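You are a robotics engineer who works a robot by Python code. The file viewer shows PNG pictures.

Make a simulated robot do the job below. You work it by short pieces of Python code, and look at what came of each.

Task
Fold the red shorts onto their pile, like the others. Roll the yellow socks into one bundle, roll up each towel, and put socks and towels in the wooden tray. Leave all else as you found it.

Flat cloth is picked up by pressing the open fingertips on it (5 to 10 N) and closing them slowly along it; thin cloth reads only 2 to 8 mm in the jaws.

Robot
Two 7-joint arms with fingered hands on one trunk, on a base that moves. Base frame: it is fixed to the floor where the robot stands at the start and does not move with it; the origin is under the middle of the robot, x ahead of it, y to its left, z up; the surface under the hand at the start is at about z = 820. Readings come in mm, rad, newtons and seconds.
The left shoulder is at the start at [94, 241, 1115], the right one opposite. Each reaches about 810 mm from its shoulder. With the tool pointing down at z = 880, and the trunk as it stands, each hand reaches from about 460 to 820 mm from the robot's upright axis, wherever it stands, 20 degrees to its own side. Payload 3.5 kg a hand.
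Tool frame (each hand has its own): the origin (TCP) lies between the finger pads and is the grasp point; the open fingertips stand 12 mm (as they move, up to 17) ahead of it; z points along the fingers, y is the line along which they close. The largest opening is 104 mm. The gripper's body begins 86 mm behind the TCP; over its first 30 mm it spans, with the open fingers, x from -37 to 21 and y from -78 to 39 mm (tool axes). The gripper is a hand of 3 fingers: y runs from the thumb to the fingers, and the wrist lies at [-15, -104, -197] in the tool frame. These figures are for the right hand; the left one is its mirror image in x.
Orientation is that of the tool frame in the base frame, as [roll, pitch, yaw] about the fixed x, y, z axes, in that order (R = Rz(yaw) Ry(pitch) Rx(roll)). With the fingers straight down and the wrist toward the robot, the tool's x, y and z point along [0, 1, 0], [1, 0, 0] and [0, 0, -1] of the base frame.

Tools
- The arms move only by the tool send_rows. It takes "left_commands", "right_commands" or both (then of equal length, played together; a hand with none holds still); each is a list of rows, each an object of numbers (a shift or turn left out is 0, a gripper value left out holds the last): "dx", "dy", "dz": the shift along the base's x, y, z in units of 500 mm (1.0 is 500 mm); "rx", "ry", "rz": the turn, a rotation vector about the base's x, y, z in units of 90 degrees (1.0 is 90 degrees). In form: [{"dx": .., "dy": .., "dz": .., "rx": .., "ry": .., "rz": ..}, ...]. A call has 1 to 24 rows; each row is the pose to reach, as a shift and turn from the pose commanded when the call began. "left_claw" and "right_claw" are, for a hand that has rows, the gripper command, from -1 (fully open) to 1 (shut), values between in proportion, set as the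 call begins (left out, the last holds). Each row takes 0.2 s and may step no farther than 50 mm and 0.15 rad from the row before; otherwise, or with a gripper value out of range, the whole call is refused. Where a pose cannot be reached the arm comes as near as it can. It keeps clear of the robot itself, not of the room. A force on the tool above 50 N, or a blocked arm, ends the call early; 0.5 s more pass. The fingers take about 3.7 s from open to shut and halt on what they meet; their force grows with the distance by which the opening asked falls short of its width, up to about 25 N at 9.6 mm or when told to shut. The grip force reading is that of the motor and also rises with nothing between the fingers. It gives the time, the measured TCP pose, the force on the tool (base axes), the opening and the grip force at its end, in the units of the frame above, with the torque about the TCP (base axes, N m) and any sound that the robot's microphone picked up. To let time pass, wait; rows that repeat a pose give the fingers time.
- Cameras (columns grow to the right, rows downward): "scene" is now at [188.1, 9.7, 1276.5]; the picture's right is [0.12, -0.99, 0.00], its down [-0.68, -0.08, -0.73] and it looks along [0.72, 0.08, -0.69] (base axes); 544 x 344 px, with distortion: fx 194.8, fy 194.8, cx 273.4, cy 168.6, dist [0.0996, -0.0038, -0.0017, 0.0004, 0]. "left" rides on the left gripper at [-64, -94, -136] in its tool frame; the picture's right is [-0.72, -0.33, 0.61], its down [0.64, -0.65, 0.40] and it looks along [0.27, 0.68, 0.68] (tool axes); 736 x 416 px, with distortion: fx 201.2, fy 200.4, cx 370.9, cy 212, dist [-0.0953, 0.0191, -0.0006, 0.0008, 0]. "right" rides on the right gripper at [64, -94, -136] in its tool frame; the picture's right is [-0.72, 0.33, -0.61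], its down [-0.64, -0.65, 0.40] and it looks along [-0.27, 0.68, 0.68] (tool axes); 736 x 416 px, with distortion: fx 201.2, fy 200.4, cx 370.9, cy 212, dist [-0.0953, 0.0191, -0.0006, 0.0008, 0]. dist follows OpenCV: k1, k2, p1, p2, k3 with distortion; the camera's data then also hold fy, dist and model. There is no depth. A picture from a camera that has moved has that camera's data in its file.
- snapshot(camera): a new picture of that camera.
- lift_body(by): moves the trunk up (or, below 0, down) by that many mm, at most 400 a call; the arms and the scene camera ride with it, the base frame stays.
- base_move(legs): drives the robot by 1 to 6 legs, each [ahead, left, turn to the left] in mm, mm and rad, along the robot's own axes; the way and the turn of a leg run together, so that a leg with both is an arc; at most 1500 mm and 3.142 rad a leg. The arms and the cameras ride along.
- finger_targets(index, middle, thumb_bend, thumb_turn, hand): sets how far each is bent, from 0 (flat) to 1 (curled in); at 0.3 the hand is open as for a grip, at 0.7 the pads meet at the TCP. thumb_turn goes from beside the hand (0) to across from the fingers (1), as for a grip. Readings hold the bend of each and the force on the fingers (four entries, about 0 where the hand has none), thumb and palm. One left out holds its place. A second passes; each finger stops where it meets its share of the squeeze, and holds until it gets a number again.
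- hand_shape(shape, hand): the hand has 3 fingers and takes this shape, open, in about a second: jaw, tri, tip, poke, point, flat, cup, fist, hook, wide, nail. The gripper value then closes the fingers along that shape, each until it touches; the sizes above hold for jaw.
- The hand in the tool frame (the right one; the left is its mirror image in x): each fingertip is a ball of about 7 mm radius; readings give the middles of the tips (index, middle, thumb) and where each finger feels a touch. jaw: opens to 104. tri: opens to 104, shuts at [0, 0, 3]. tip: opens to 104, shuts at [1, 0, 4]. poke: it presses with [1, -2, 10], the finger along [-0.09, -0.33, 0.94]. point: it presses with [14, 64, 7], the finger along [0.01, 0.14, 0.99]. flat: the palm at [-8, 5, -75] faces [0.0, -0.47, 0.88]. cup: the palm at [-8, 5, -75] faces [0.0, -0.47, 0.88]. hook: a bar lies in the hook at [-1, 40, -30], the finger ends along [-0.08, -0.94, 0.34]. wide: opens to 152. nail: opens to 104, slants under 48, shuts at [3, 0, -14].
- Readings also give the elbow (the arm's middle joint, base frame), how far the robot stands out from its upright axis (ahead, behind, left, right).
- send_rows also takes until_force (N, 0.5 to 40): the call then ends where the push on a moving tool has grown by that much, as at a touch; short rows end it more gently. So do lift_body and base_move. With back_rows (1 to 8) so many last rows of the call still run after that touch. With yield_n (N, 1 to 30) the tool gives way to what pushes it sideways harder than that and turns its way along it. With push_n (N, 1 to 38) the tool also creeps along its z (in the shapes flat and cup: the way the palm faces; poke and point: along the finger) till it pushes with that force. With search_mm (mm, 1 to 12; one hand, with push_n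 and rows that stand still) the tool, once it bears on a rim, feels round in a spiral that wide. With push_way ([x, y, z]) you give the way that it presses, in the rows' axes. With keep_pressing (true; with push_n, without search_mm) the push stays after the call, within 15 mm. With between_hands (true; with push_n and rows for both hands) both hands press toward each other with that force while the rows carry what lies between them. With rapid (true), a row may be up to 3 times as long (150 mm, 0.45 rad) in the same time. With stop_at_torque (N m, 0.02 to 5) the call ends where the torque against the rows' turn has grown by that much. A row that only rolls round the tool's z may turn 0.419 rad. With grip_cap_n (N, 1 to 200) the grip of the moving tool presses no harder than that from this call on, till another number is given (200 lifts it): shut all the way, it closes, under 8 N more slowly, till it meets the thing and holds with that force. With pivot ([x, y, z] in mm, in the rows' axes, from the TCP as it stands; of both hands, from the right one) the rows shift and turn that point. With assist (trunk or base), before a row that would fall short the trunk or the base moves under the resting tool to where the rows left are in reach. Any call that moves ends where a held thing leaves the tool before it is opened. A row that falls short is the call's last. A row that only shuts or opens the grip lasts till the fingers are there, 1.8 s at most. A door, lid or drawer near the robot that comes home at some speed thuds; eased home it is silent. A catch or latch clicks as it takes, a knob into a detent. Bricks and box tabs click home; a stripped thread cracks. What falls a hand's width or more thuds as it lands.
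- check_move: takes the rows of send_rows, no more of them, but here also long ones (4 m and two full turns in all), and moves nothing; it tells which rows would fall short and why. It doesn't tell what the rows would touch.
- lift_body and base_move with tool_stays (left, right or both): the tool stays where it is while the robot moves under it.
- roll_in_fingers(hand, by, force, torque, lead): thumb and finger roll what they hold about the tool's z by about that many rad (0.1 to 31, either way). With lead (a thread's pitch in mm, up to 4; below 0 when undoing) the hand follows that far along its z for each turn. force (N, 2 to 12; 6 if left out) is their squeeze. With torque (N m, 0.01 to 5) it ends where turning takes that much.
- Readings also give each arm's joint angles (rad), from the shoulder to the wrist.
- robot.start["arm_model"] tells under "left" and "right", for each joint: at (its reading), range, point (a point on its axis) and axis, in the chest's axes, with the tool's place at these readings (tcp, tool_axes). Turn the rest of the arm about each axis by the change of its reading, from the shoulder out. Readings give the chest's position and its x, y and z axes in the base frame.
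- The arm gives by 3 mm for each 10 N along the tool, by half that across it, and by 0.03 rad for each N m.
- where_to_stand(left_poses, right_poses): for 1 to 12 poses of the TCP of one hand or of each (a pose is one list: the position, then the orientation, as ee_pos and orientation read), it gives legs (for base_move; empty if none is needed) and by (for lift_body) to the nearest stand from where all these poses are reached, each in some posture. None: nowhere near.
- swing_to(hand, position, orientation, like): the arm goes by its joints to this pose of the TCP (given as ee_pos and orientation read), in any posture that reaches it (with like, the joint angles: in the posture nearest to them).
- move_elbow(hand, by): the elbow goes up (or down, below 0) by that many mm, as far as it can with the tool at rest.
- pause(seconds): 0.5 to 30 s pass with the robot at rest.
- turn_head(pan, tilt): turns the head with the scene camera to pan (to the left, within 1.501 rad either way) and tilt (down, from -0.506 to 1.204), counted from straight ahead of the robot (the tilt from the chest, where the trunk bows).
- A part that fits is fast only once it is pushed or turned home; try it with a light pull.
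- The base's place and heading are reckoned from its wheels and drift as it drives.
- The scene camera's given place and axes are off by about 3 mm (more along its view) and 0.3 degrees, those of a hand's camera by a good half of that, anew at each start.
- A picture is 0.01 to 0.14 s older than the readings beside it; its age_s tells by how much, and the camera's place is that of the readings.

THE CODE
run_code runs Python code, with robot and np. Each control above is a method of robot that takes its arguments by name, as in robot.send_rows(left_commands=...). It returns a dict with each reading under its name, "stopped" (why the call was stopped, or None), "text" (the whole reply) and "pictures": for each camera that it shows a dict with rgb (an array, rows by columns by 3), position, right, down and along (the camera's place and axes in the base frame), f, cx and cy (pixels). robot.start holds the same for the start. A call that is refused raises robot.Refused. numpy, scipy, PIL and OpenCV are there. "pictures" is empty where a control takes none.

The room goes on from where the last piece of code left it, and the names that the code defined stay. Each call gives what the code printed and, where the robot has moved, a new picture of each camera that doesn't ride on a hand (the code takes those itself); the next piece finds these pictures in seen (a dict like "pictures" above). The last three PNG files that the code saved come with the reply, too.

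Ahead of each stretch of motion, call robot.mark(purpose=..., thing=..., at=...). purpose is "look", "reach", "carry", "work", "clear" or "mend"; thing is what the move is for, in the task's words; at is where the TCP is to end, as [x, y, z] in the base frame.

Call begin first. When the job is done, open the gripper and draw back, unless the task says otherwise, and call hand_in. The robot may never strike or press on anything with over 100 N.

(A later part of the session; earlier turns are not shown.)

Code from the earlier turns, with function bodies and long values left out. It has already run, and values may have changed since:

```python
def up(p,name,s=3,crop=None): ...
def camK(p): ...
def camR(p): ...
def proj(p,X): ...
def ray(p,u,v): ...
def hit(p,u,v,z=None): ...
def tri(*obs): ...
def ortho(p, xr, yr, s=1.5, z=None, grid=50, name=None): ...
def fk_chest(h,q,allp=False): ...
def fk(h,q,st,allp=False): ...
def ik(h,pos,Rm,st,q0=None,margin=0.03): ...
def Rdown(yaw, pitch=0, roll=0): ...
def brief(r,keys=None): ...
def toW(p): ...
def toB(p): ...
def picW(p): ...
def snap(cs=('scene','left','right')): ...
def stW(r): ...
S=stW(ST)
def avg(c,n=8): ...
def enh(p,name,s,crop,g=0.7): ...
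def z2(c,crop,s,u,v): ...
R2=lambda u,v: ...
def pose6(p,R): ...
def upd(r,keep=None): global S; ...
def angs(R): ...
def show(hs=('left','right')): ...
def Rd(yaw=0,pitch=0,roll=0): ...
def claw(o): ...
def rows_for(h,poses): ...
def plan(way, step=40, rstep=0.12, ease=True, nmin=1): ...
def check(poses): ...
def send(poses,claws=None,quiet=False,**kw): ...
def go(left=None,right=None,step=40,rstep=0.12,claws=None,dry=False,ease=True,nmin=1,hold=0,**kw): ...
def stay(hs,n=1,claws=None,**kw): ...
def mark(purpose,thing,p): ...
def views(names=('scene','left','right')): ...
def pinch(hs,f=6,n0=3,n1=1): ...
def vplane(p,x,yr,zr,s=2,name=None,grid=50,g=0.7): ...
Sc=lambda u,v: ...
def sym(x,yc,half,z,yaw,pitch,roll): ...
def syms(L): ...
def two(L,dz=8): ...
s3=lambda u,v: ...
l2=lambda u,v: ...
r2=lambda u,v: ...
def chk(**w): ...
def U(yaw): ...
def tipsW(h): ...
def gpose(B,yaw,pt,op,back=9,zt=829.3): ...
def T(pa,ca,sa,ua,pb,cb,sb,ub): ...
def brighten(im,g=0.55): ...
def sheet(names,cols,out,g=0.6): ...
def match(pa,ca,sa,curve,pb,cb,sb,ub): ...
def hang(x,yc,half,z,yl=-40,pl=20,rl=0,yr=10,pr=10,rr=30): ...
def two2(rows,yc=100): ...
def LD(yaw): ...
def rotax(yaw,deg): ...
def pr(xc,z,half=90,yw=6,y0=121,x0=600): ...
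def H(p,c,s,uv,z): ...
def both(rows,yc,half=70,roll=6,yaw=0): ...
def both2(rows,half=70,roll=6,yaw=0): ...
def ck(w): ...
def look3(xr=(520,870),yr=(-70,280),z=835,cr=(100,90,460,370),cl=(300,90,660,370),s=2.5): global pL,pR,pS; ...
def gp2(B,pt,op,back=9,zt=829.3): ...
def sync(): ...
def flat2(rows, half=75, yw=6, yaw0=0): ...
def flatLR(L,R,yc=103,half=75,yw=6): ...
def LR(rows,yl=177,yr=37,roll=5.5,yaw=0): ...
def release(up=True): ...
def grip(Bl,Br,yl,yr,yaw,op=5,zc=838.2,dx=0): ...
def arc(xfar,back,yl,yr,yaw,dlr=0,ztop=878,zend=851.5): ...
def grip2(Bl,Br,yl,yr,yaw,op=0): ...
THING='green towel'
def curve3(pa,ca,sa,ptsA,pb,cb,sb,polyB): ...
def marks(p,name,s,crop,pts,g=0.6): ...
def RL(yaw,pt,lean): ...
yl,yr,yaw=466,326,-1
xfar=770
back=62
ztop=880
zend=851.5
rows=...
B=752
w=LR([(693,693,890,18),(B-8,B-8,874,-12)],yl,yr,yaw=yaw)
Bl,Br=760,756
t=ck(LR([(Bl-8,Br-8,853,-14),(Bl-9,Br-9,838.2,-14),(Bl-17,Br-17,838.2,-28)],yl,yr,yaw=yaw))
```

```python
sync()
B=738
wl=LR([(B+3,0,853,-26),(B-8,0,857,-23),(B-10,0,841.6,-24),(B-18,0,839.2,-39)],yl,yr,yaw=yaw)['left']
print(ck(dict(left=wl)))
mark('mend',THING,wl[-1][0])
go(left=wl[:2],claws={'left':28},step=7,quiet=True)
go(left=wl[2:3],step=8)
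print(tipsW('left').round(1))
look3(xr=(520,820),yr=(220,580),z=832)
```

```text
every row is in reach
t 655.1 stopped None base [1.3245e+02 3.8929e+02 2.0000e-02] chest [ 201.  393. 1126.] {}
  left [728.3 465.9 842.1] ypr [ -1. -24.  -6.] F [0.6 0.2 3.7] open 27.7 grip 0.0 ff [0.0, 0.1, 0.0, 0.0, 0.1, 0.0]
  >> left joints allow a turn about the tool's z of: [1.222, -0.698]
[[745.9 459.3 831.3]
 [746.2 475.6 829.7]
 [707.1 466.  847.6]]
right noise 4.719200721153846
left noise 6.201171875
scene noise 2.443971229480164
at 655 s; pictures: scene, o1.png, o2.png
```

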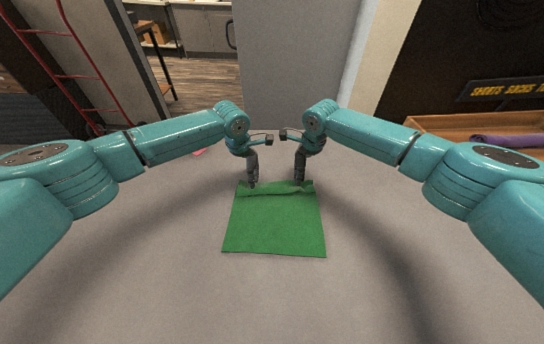

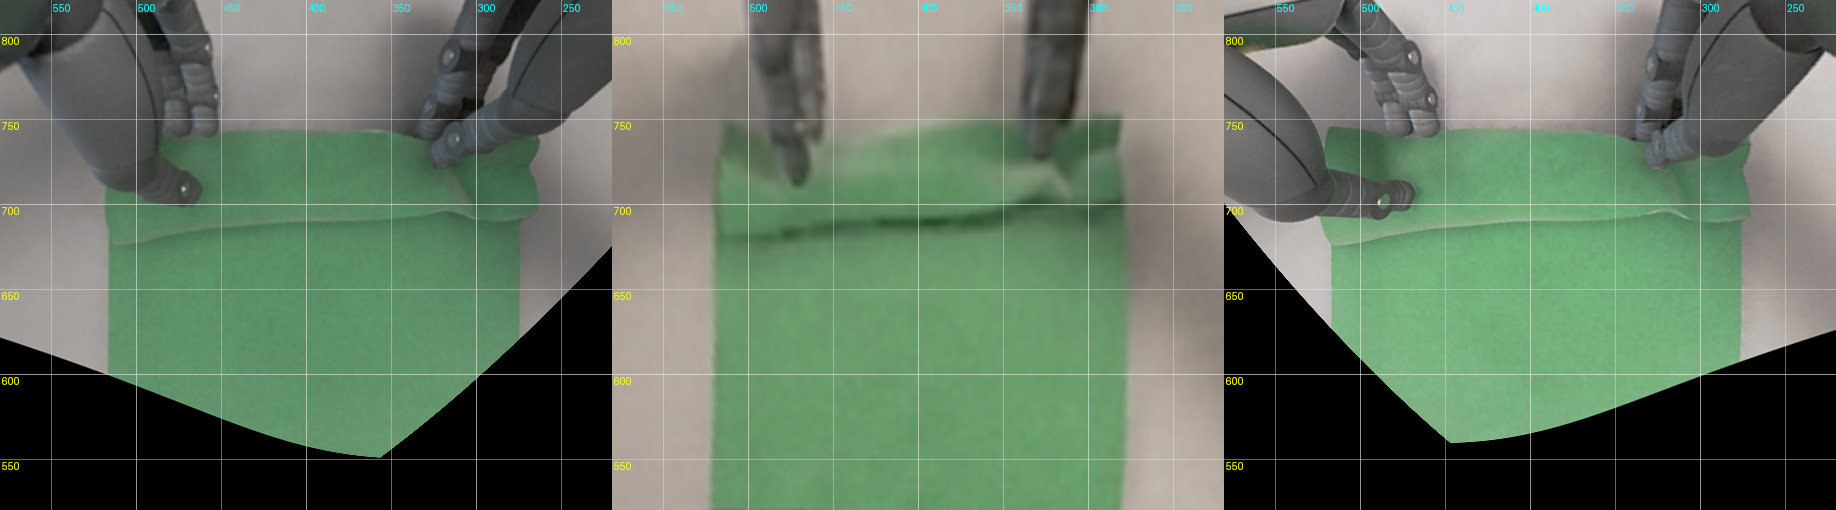

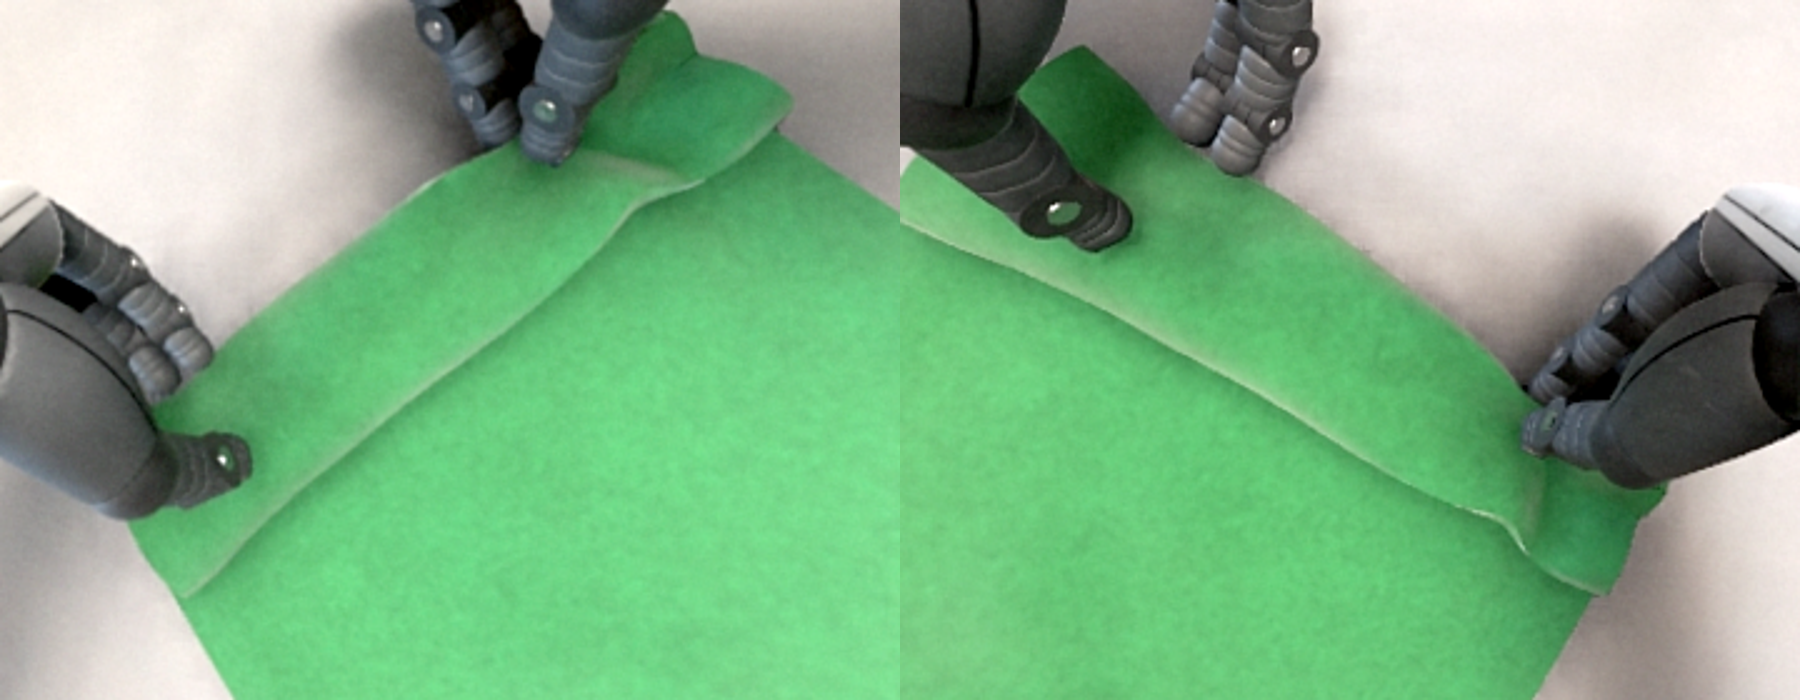

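```python
wl=LR([(722,0,838.6,-38)],yl,yr,yaw=yaw)['left']
print(ck(dict(left=wl)))
go(left=wl,nmin=5,ease=False,hold=1,claws={'left':0})
print(tipsW('left').round(1),S['left_fingertips'],S['right_fingertips'])
look3(xr=(520,820),yr=(220,580),z=832)
```

```text
every row is in reach
t 656.8 stopped None base [1.3245e+02 3.8929e+02 2.0000e-02] chest [ 201.  394. 1126.] {}
  left [721.9 466.  838.5] ypr [ -1. -38.  -5.] F [0.5 0.1 2.2] open 0.0 grip 17.0 ff [0.0, 0.0, 0.1, 0.0, 0.0, 0.0]
  >> left joints allow a turn about the tool's z of: [0.698, -0.349]
[[721.8 459.3 833.4]
 [721.2 476.  832.9]
 [714.6 466.7 839.6]] [[-6.3, 3.2, 4.6], [10.4, 2.8, 4.0], [0.9, -6.4, 3.6]] [[5.6, 1.8, 4.2], [-13.0, 2.0, 3.6], [0.4, -11.2, 4.5]]
right noise 2.7280757908305464
left noise 2.0090068021878484
scene noise 2.455089703032376
at 658 s; pictures: scene, o1.png, o2.png
```

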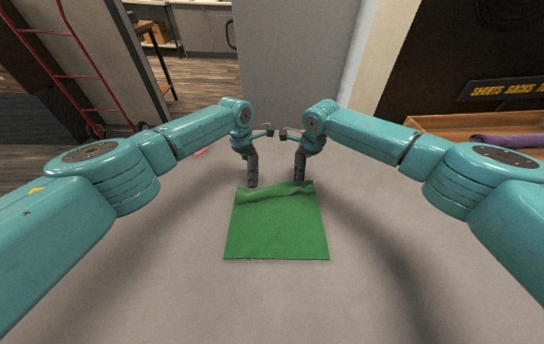

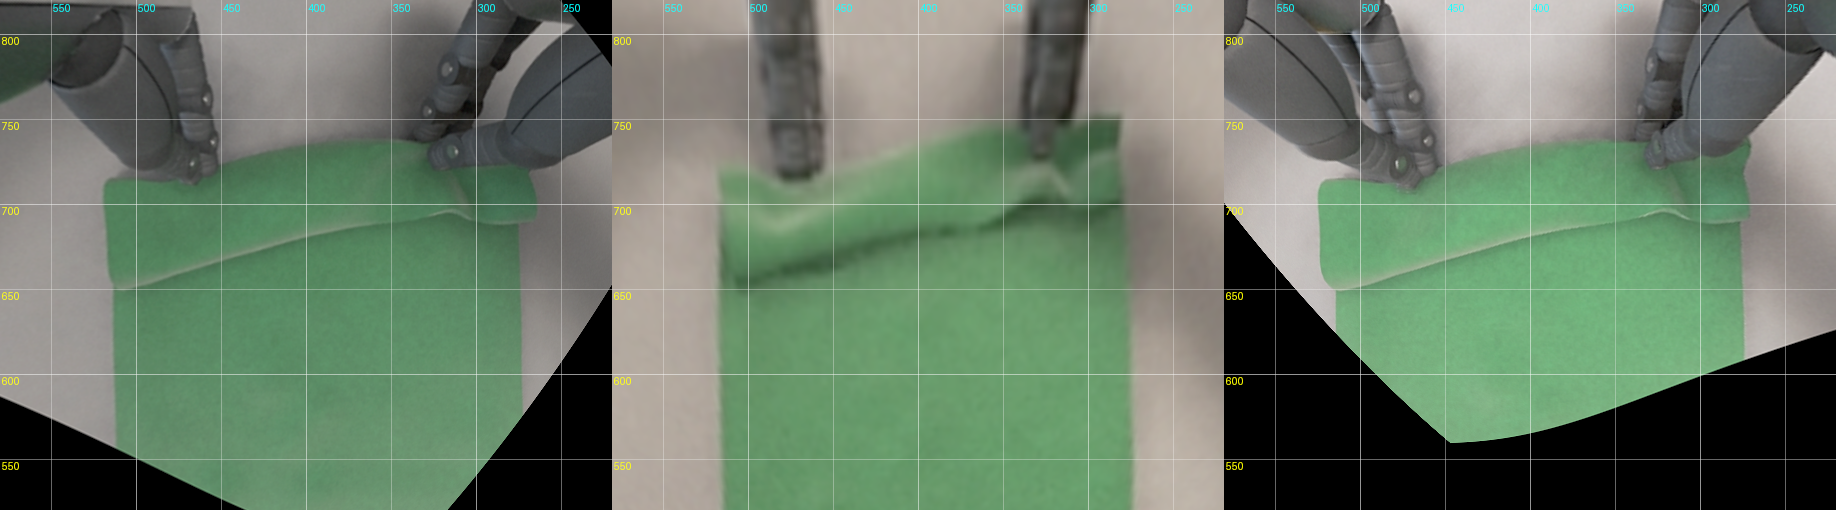

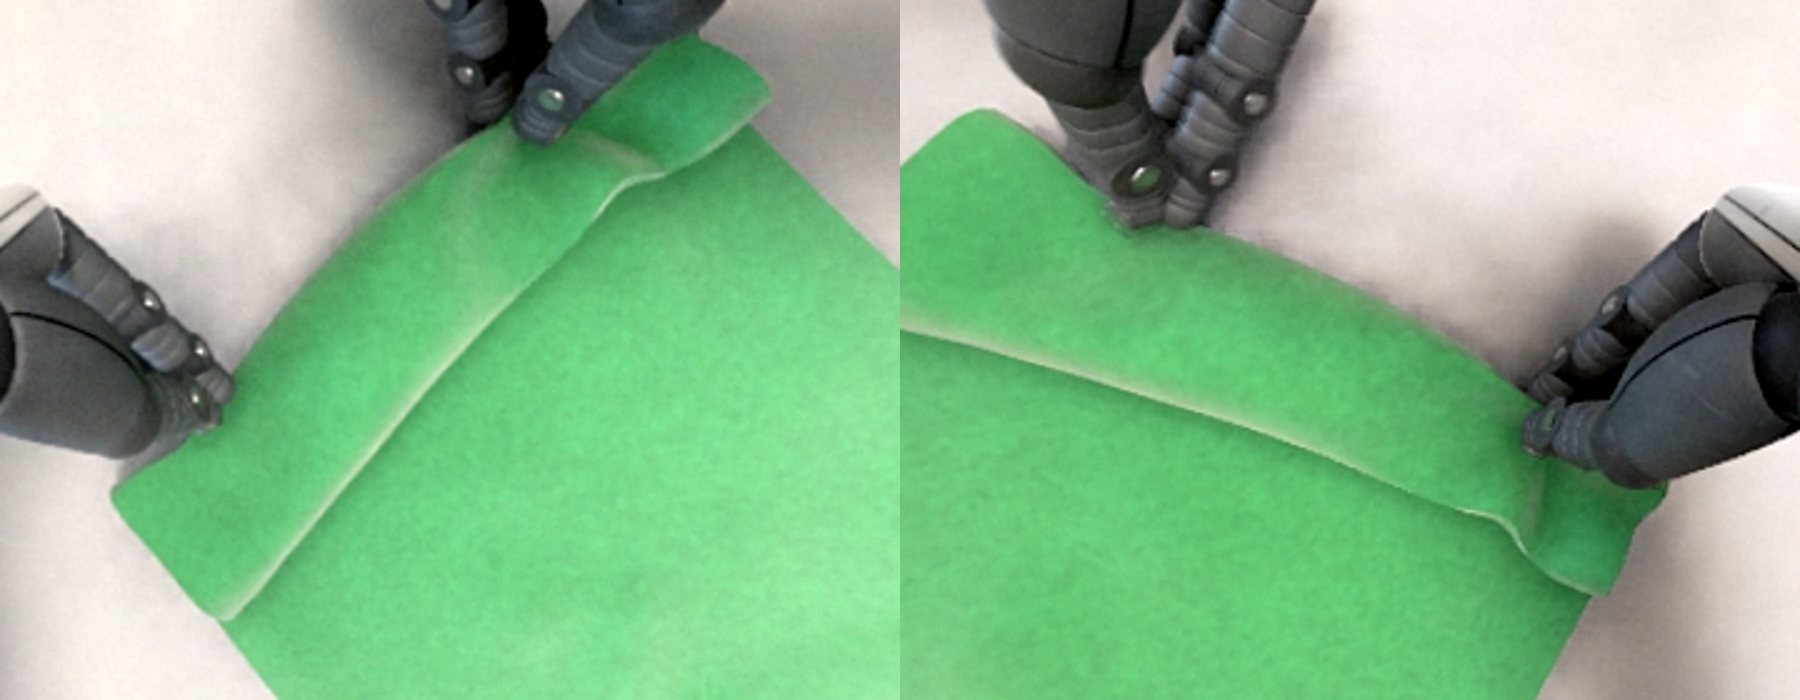

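```python
sync()
wl=LR([(724,0,851,-30),(708,0,856,-10),(706,0,846,-7)],yl,yr,yaw=yaw)['left']
print(ck(dict(left=wl)))
mark('mend',THING,[706,yl,835])
go(left=wl,claws={'left':28},step=8,rstep=0.1)
print(tipsW('left').round(1))
look3(xr=(520,820),yr=(220,580),z=832)
```

```text
every row is in reach
t 662.0 stopped None base [1.3245e+02 3.8929e+02 2.0000e-02] chest [ 201.  393. 1125.] {}
  left [706.3 465.8 846.1] ypr [-1. -7. -5.] F [ 0.4 -0.4  0.9] open 28.4 grip 0.2 ff [0.0, 0.0, 0.0, 0.0, 0.1, 0.0]
  >> left joints allow a turn about the tool's z of: [1.92, -1.047]
[[726.5 459.1 840.5]
 [726.4 475.1 839.1]
 [684.7 466.7 845.7]]
right noise 13.972143473035118
left noise 11.110217652591974
scene noise 2.437453687870497
at 662 s; pictures: scene, o1.png, o2.png
```

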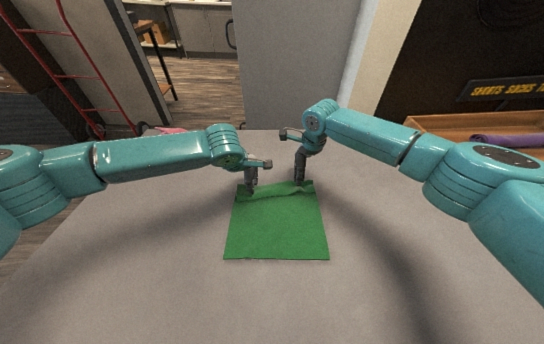

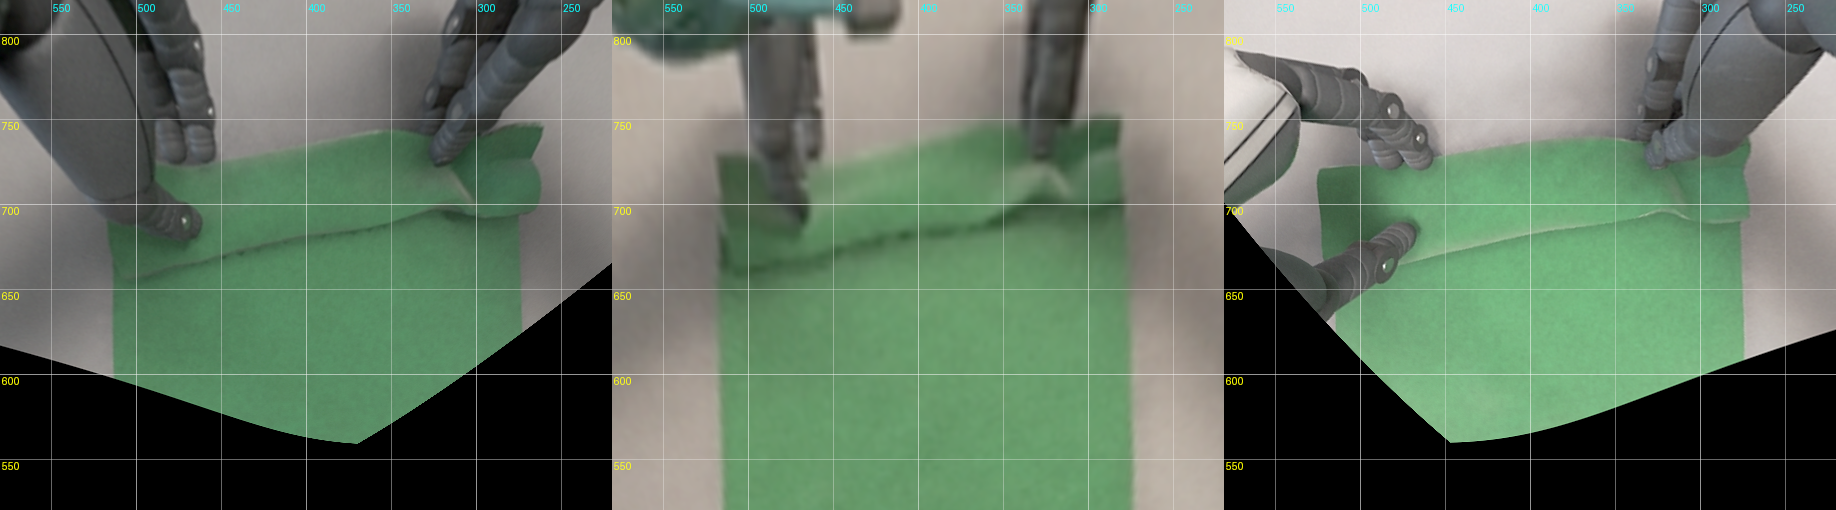

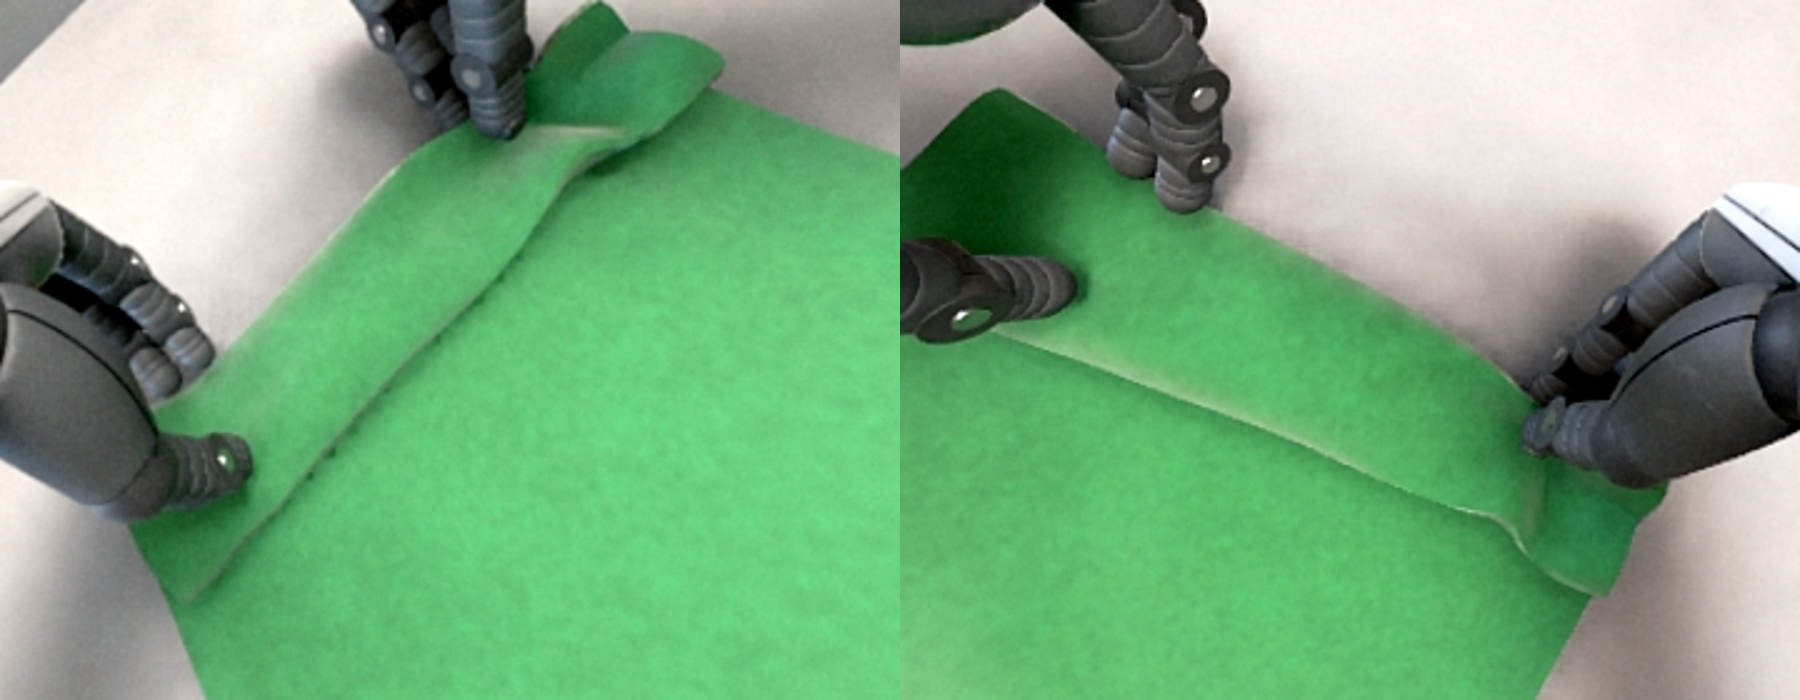

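```python
wl=LR([(712.5,0,841,-5),(712.5,0,834.8,-4)],yl,yr,yaw=yaw)['left']
go(left=wl,step=5)
print(tipsW('left').round(1))
wl=LR([(709,0,834.8,-12)],yl,yr,yaw=yaw)['left']
go(left=wl,nmin=4,ease=False,hold=1,claws={'left':0})
print(tipsW('left').round(1),S['left_fingertips'],S['right_fingertips'])
look3(xr=(520,820),yr=(220,580),z=832)
```

```text
t 663.3 stopped None base [1.3245e+02 3.8929e+02 2.0000e-02] chest [ 201.  394. 1126.] {}
  left [712.8 465.2 837.5] ypr [-1. -4. -6.] F [-0.1  0.2  6.8] open 26.0 grip 0.0 ff [0.1, 0.1, 0.1, 0.0, 0.0, 0.0]
  >> left joints allow a turn about the tool's z of: [1.92, -1.047]
[[733.3 458.5 833. ]
 [733.2 474.4 831.5]
 [689.2 466.2 835.9]]
t 664.8 stopped None base [1.3245e+02 3.8929e+02 2.0000e-02] chest [ 201.  393. 1126.] {}
  left [709.7 464.5 836.6] ypr [ -1. -12.  -6.] F [ 1.6 -1.2  3.6] open 3.1 grip 17.1 ff [0.0, 0.1, 0.0, 0.1, 0.0, 0.0]
  >> left joints allow a turn about the tool's z of: [1.745, -0.873]
[[710.6 457.4 832. ]
 [711.4 474.9 829.7]
 [688.5 465.2 836.8]] [[-6.6, 2.0, 5.0], [11.0, 2.9, 5.3], [0.6, -20.8, 4.2]] [[5.6, 1.8, 4.2], [-13.0, 2.0, 3.6], [0.4, -11.2, 4.5]]
right noise 12.651319284768674
left noise 4.951804408793199
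scene noise 2.4436897942316462
at 665 s; pictures: scene, o1.png, o2.png
```

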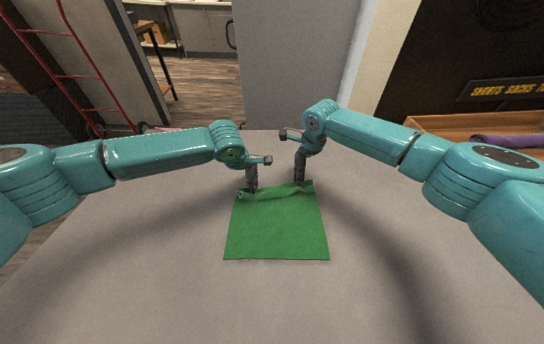

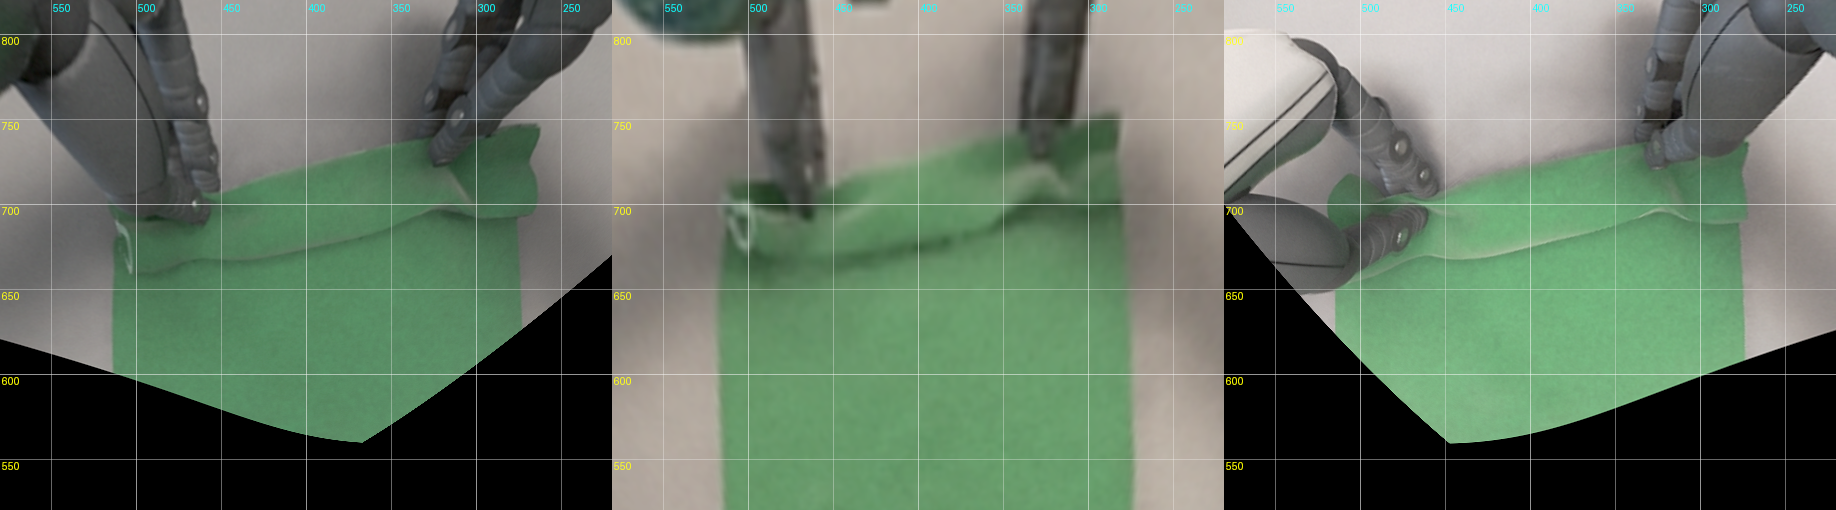

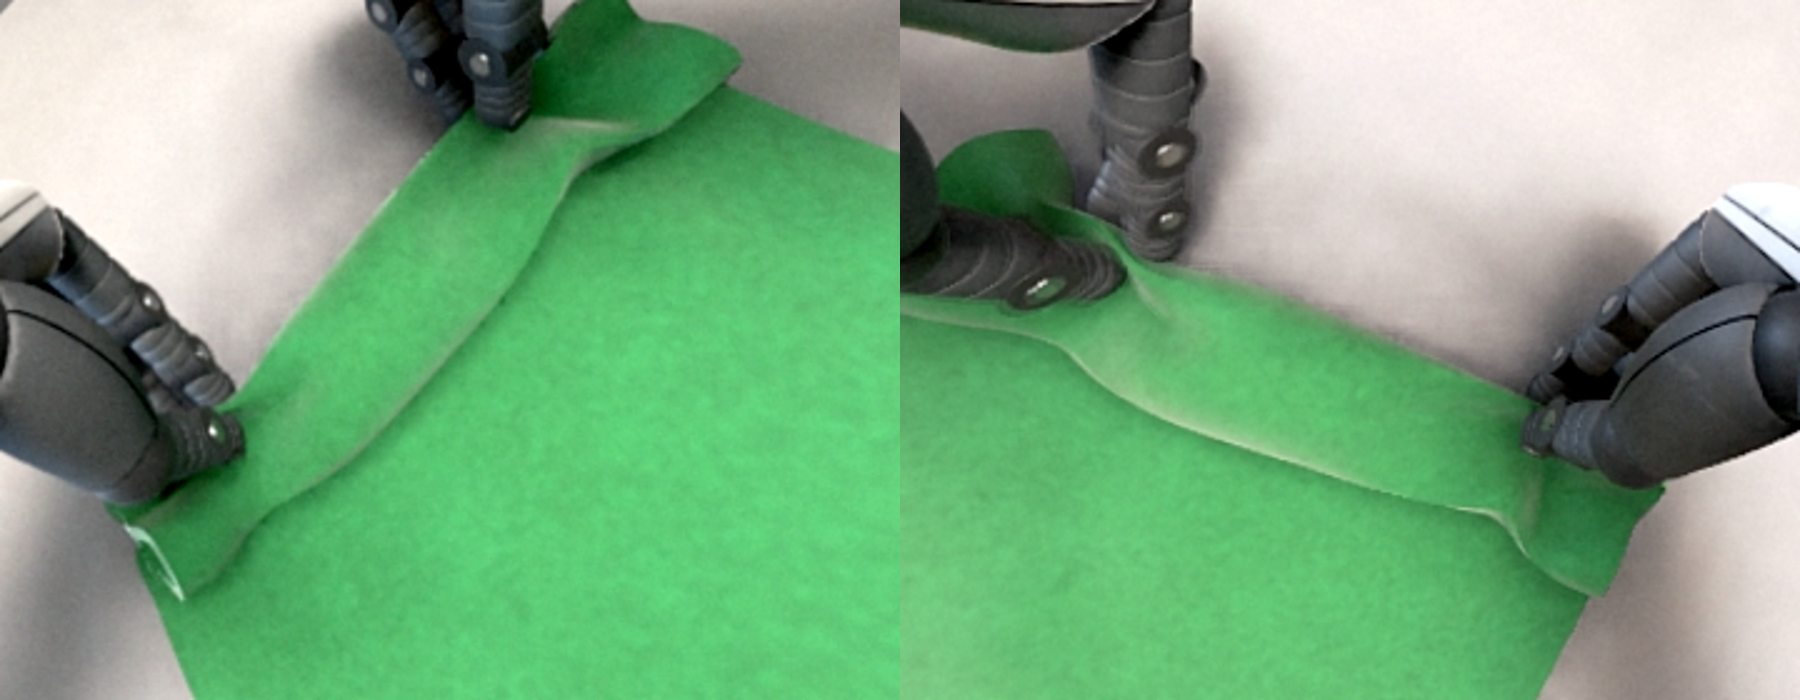

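```python
sync()
rows=[(722,744,856,-14),(744,754,877,6),(752,758,876,28)]
w=LR(rows,yl,yr,yaw=yaw); print(ck(w))
mark('work',THING,[695,yl,851])
go(**w,step=15,rstep=0.12)
print(S['left_fingertips'],S['right_fingertips'])
look3(xr=(480,820),yr=(220,580),z=828)
```

```text
every row is in reach
t 667.9 stopped None base [1.3245e+02 3.8929e+02 2.0000e-02] chest [ 201.  394. 1125.] {}
  left [751.3 467.2 874.6] ypr [-1. 28. -5.] F [-0.1 -0.7 -1.3] open 0.0 grip 25.0 ff [0.0, 0.1, 0.0, 0.0, 0.1, 0.1]
  right [757.9 325.9 875.8] ypr [-1. 28.  6.] F [ 1.6 -0.3  0.6] open 0.0 grip 25.1 ff [0.1, 0.0, 0.1, 0.0, 0.1, 0.0]
  >> left joints allow a turn about the tool's z of: [6.283, -2.094]
  >> right joints allow a turn about the tool's z of: [1.92, -6.283]
[[-6.9, 2.2, 3.5], [10.7, -1.3, 4.6], [-1.1, -13.6, 2.7]] [[6.3, 3.2, 3.9], [-13.0, 2.0, 3.6], [-0.6, -10.1, 2.5]]
right noise 4.710345248049053
left noise 9.017101275083611
scene noise 2.4384743359553123
at 668 s; pictures: scene, o1.png, o2.png
```

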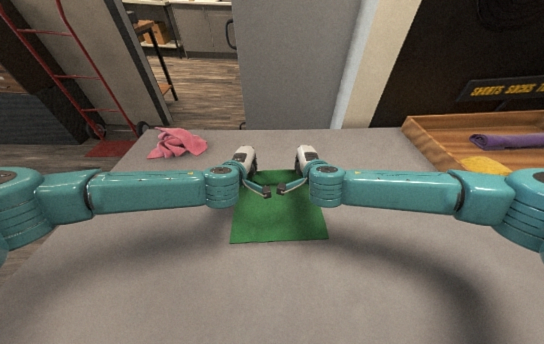

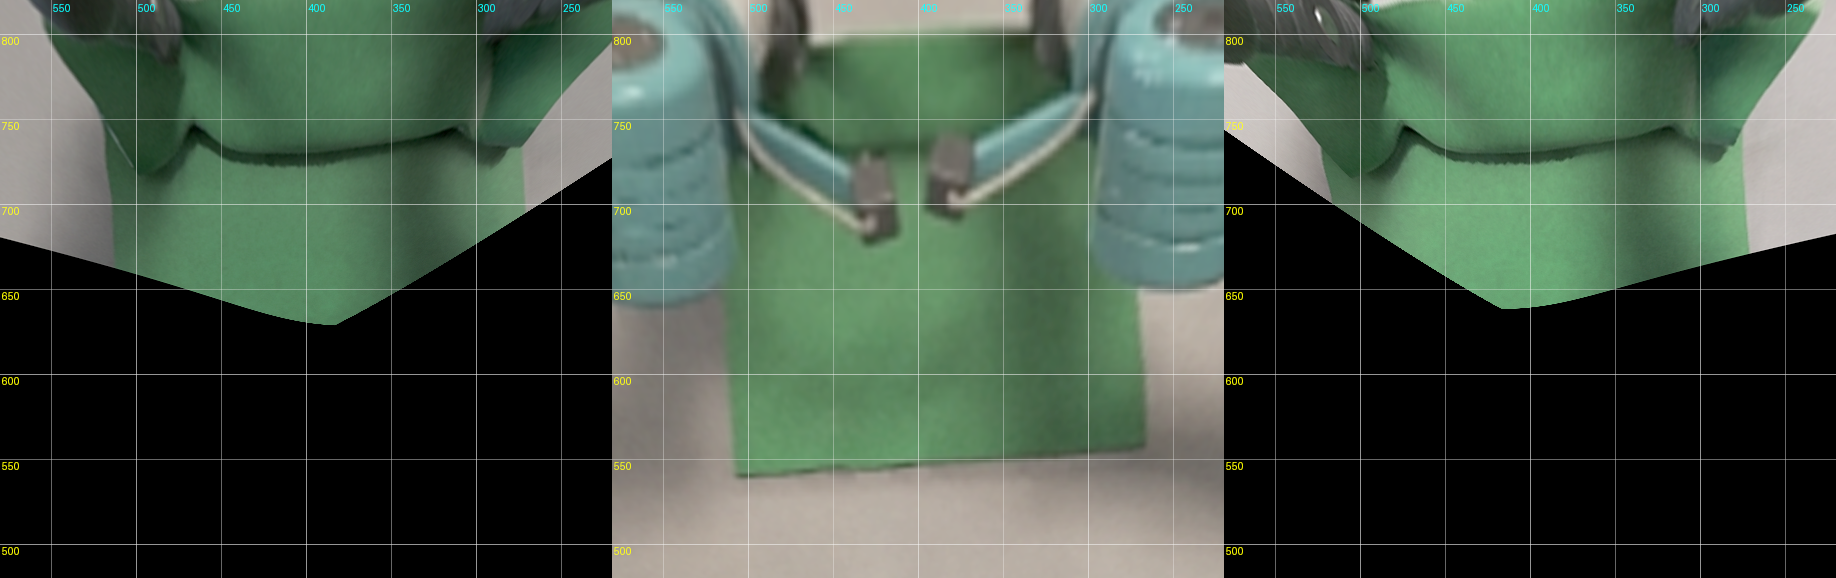

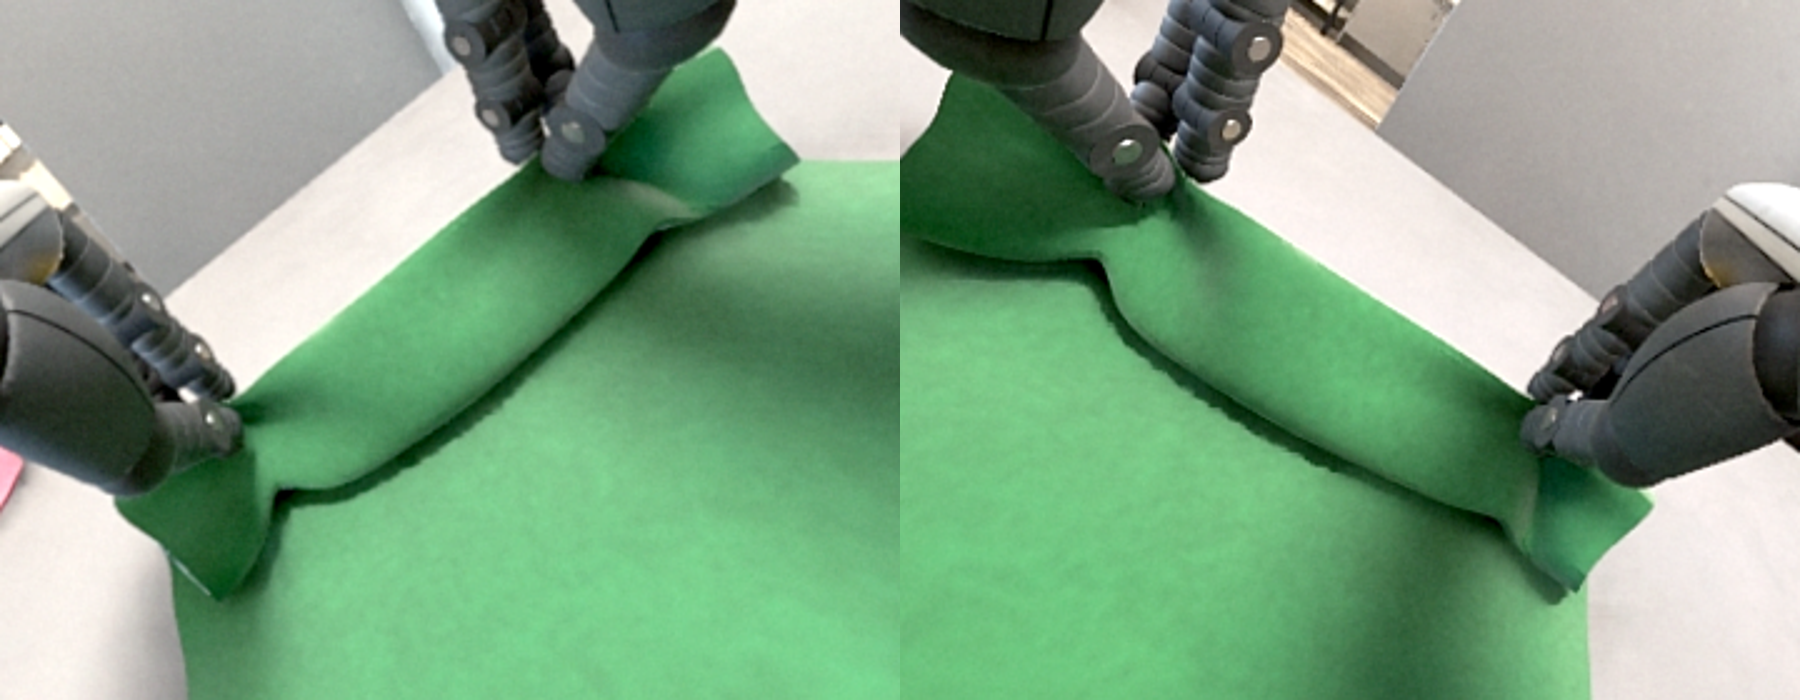

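```python
rows=[(727,734,877,38),(700,708,865,43),(686,694,851,45)]
w=LR(rows,yl,yr,yaw=yaw); print(ck(w))
go(**w,step=15,rstep=0.12)
look3(xr=(480,820),yr=(220,580),z=828)
```

```text
every row is in reach
t 669.6 stopped None base [1.3245e+02 3.8929e+02 2.0000e-02] chest [ 201.  393. 1125.] {}
  left [685.7 467.1 849.3] ypr [-1. 45. -5.] F [ 0.2 -1.9 -1.7] open 0.0 grip 24.7 ff [0.0, 0.0, 0.0, 0.0, 0.0, 0.0]
  right [693.4 325.9 851. ] ypr [-1. 45.  6.] F [ 2.1 -0.8  2.1] open 0.0 grip 25.3 ff [0.0, 0.0, 0.0, 0.1, 0.1, 0.1]
  >> left joints allow a turn about the tool's z of: [5.934, -1.92]
  >> right joints allow a turn about the tool's z of: [1.92, -2.094]
right noise 4.283923843366778
left noise 3.7683010207636567
scene noise 2.440097041723666
at 670 s; pictures: scene, o1.png, o2.png
```

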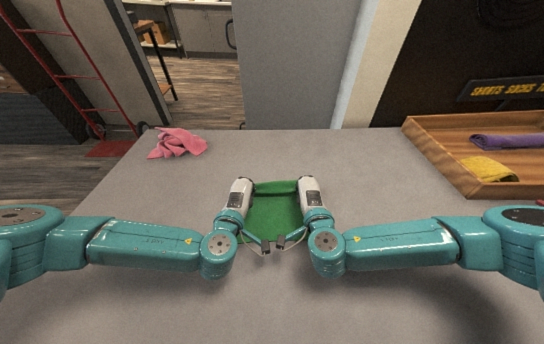

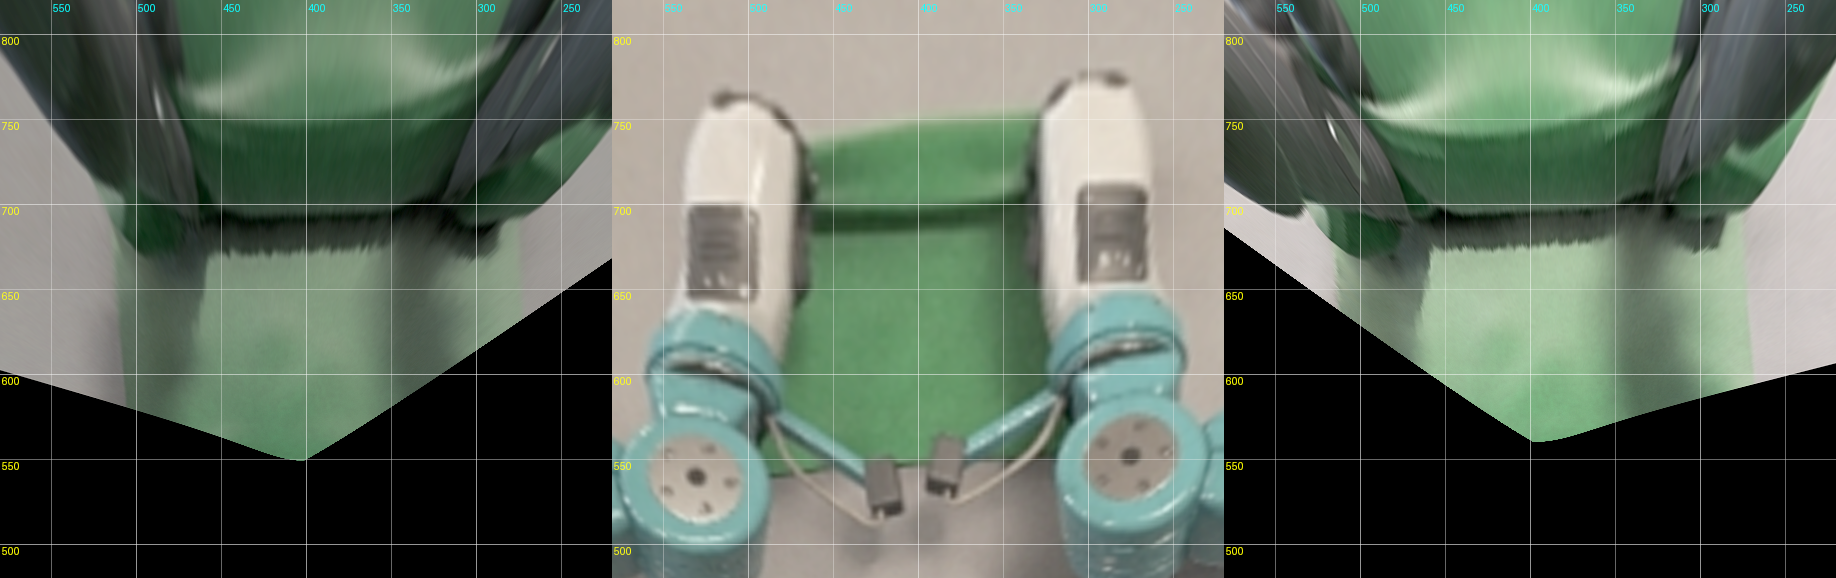

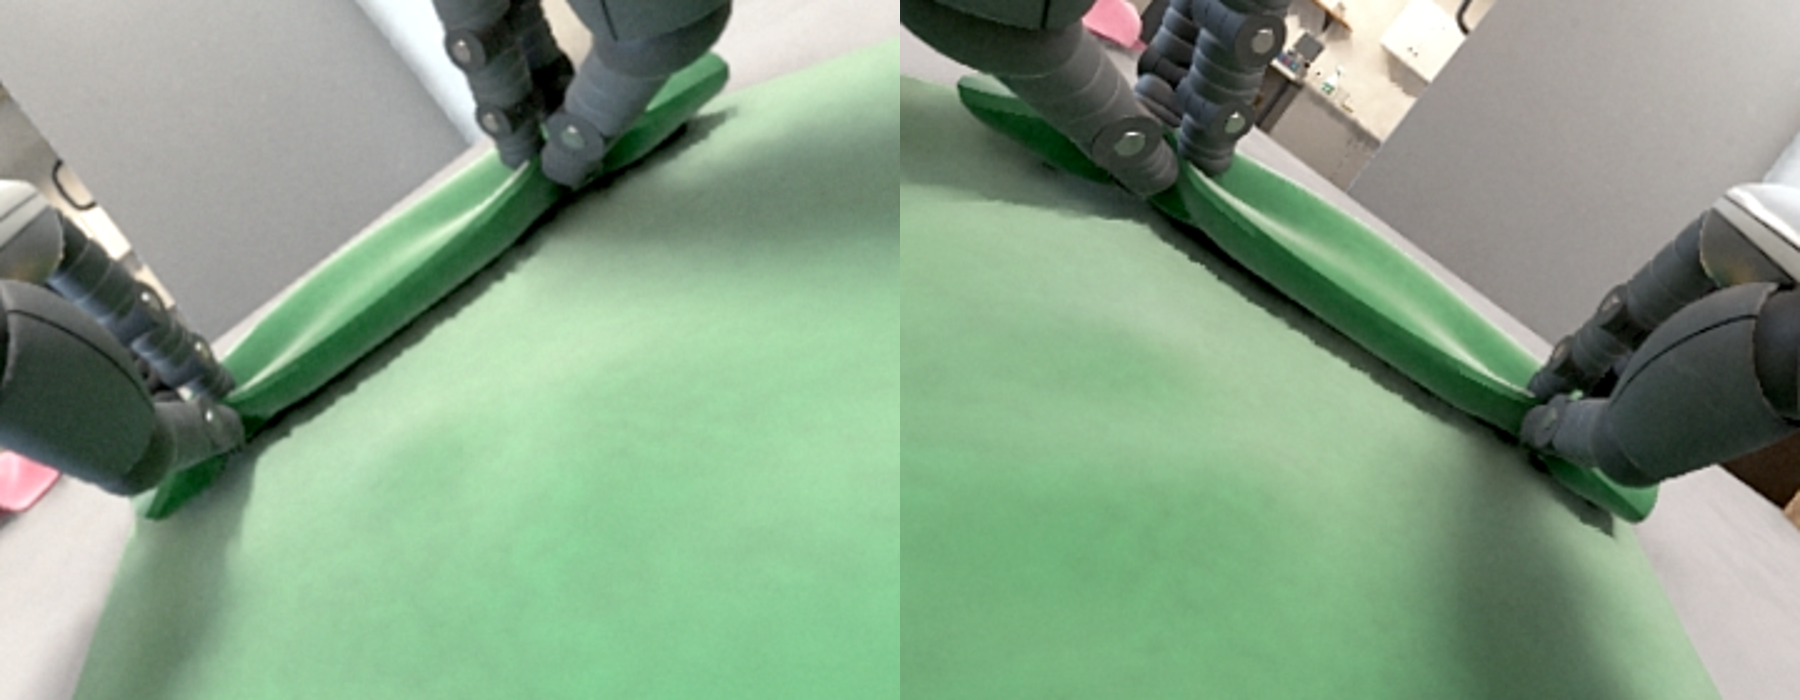

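```python
release()
yaw=3
w=LR([(672,680,892,18),(720,732,880,-12)],yl,yr,yaw=yaw); print(ck(w))
mark('reach',THING,[720,yl,880])
go(**w,step=25,claws={'left':28,'right':28})
look3(xr=(480,820),yr=(220,580),z=835)
```

```text
every row is in reach
t 674.1 stopped None base [1.3245e+02 3.8929e+02 2.0000e-02] chest [ 201.  394. 1126.] {}
  left [719.5 466.3 879.9] ypr [  3. -12.  -5.] F [ 0.2 -0.4  0.7] open 28.6 grip 0.0 ff [0.0, 0.0, 0.1, 0.0, 0.1, 0.1]
  right [732.3 326.9 880. ] ypr [  3. -12.   5.] F [-0.5  0.   0.2] open 28.6 grip 0.1 ff [0.0, 0.0, 0.1, 0.0, 0.0, 0.1]
  >> left joints allow a turn about the tool's z of: [1.745, -1.396]
  >> right joints allow a turn about the tool's z of: [1.396, -1.571]
right noise 5.397175698508919
left noise 5.6731977686036785
scene noise 2.436623632010944
at 674 s; pictures: scene, o1.png, o2.png
```

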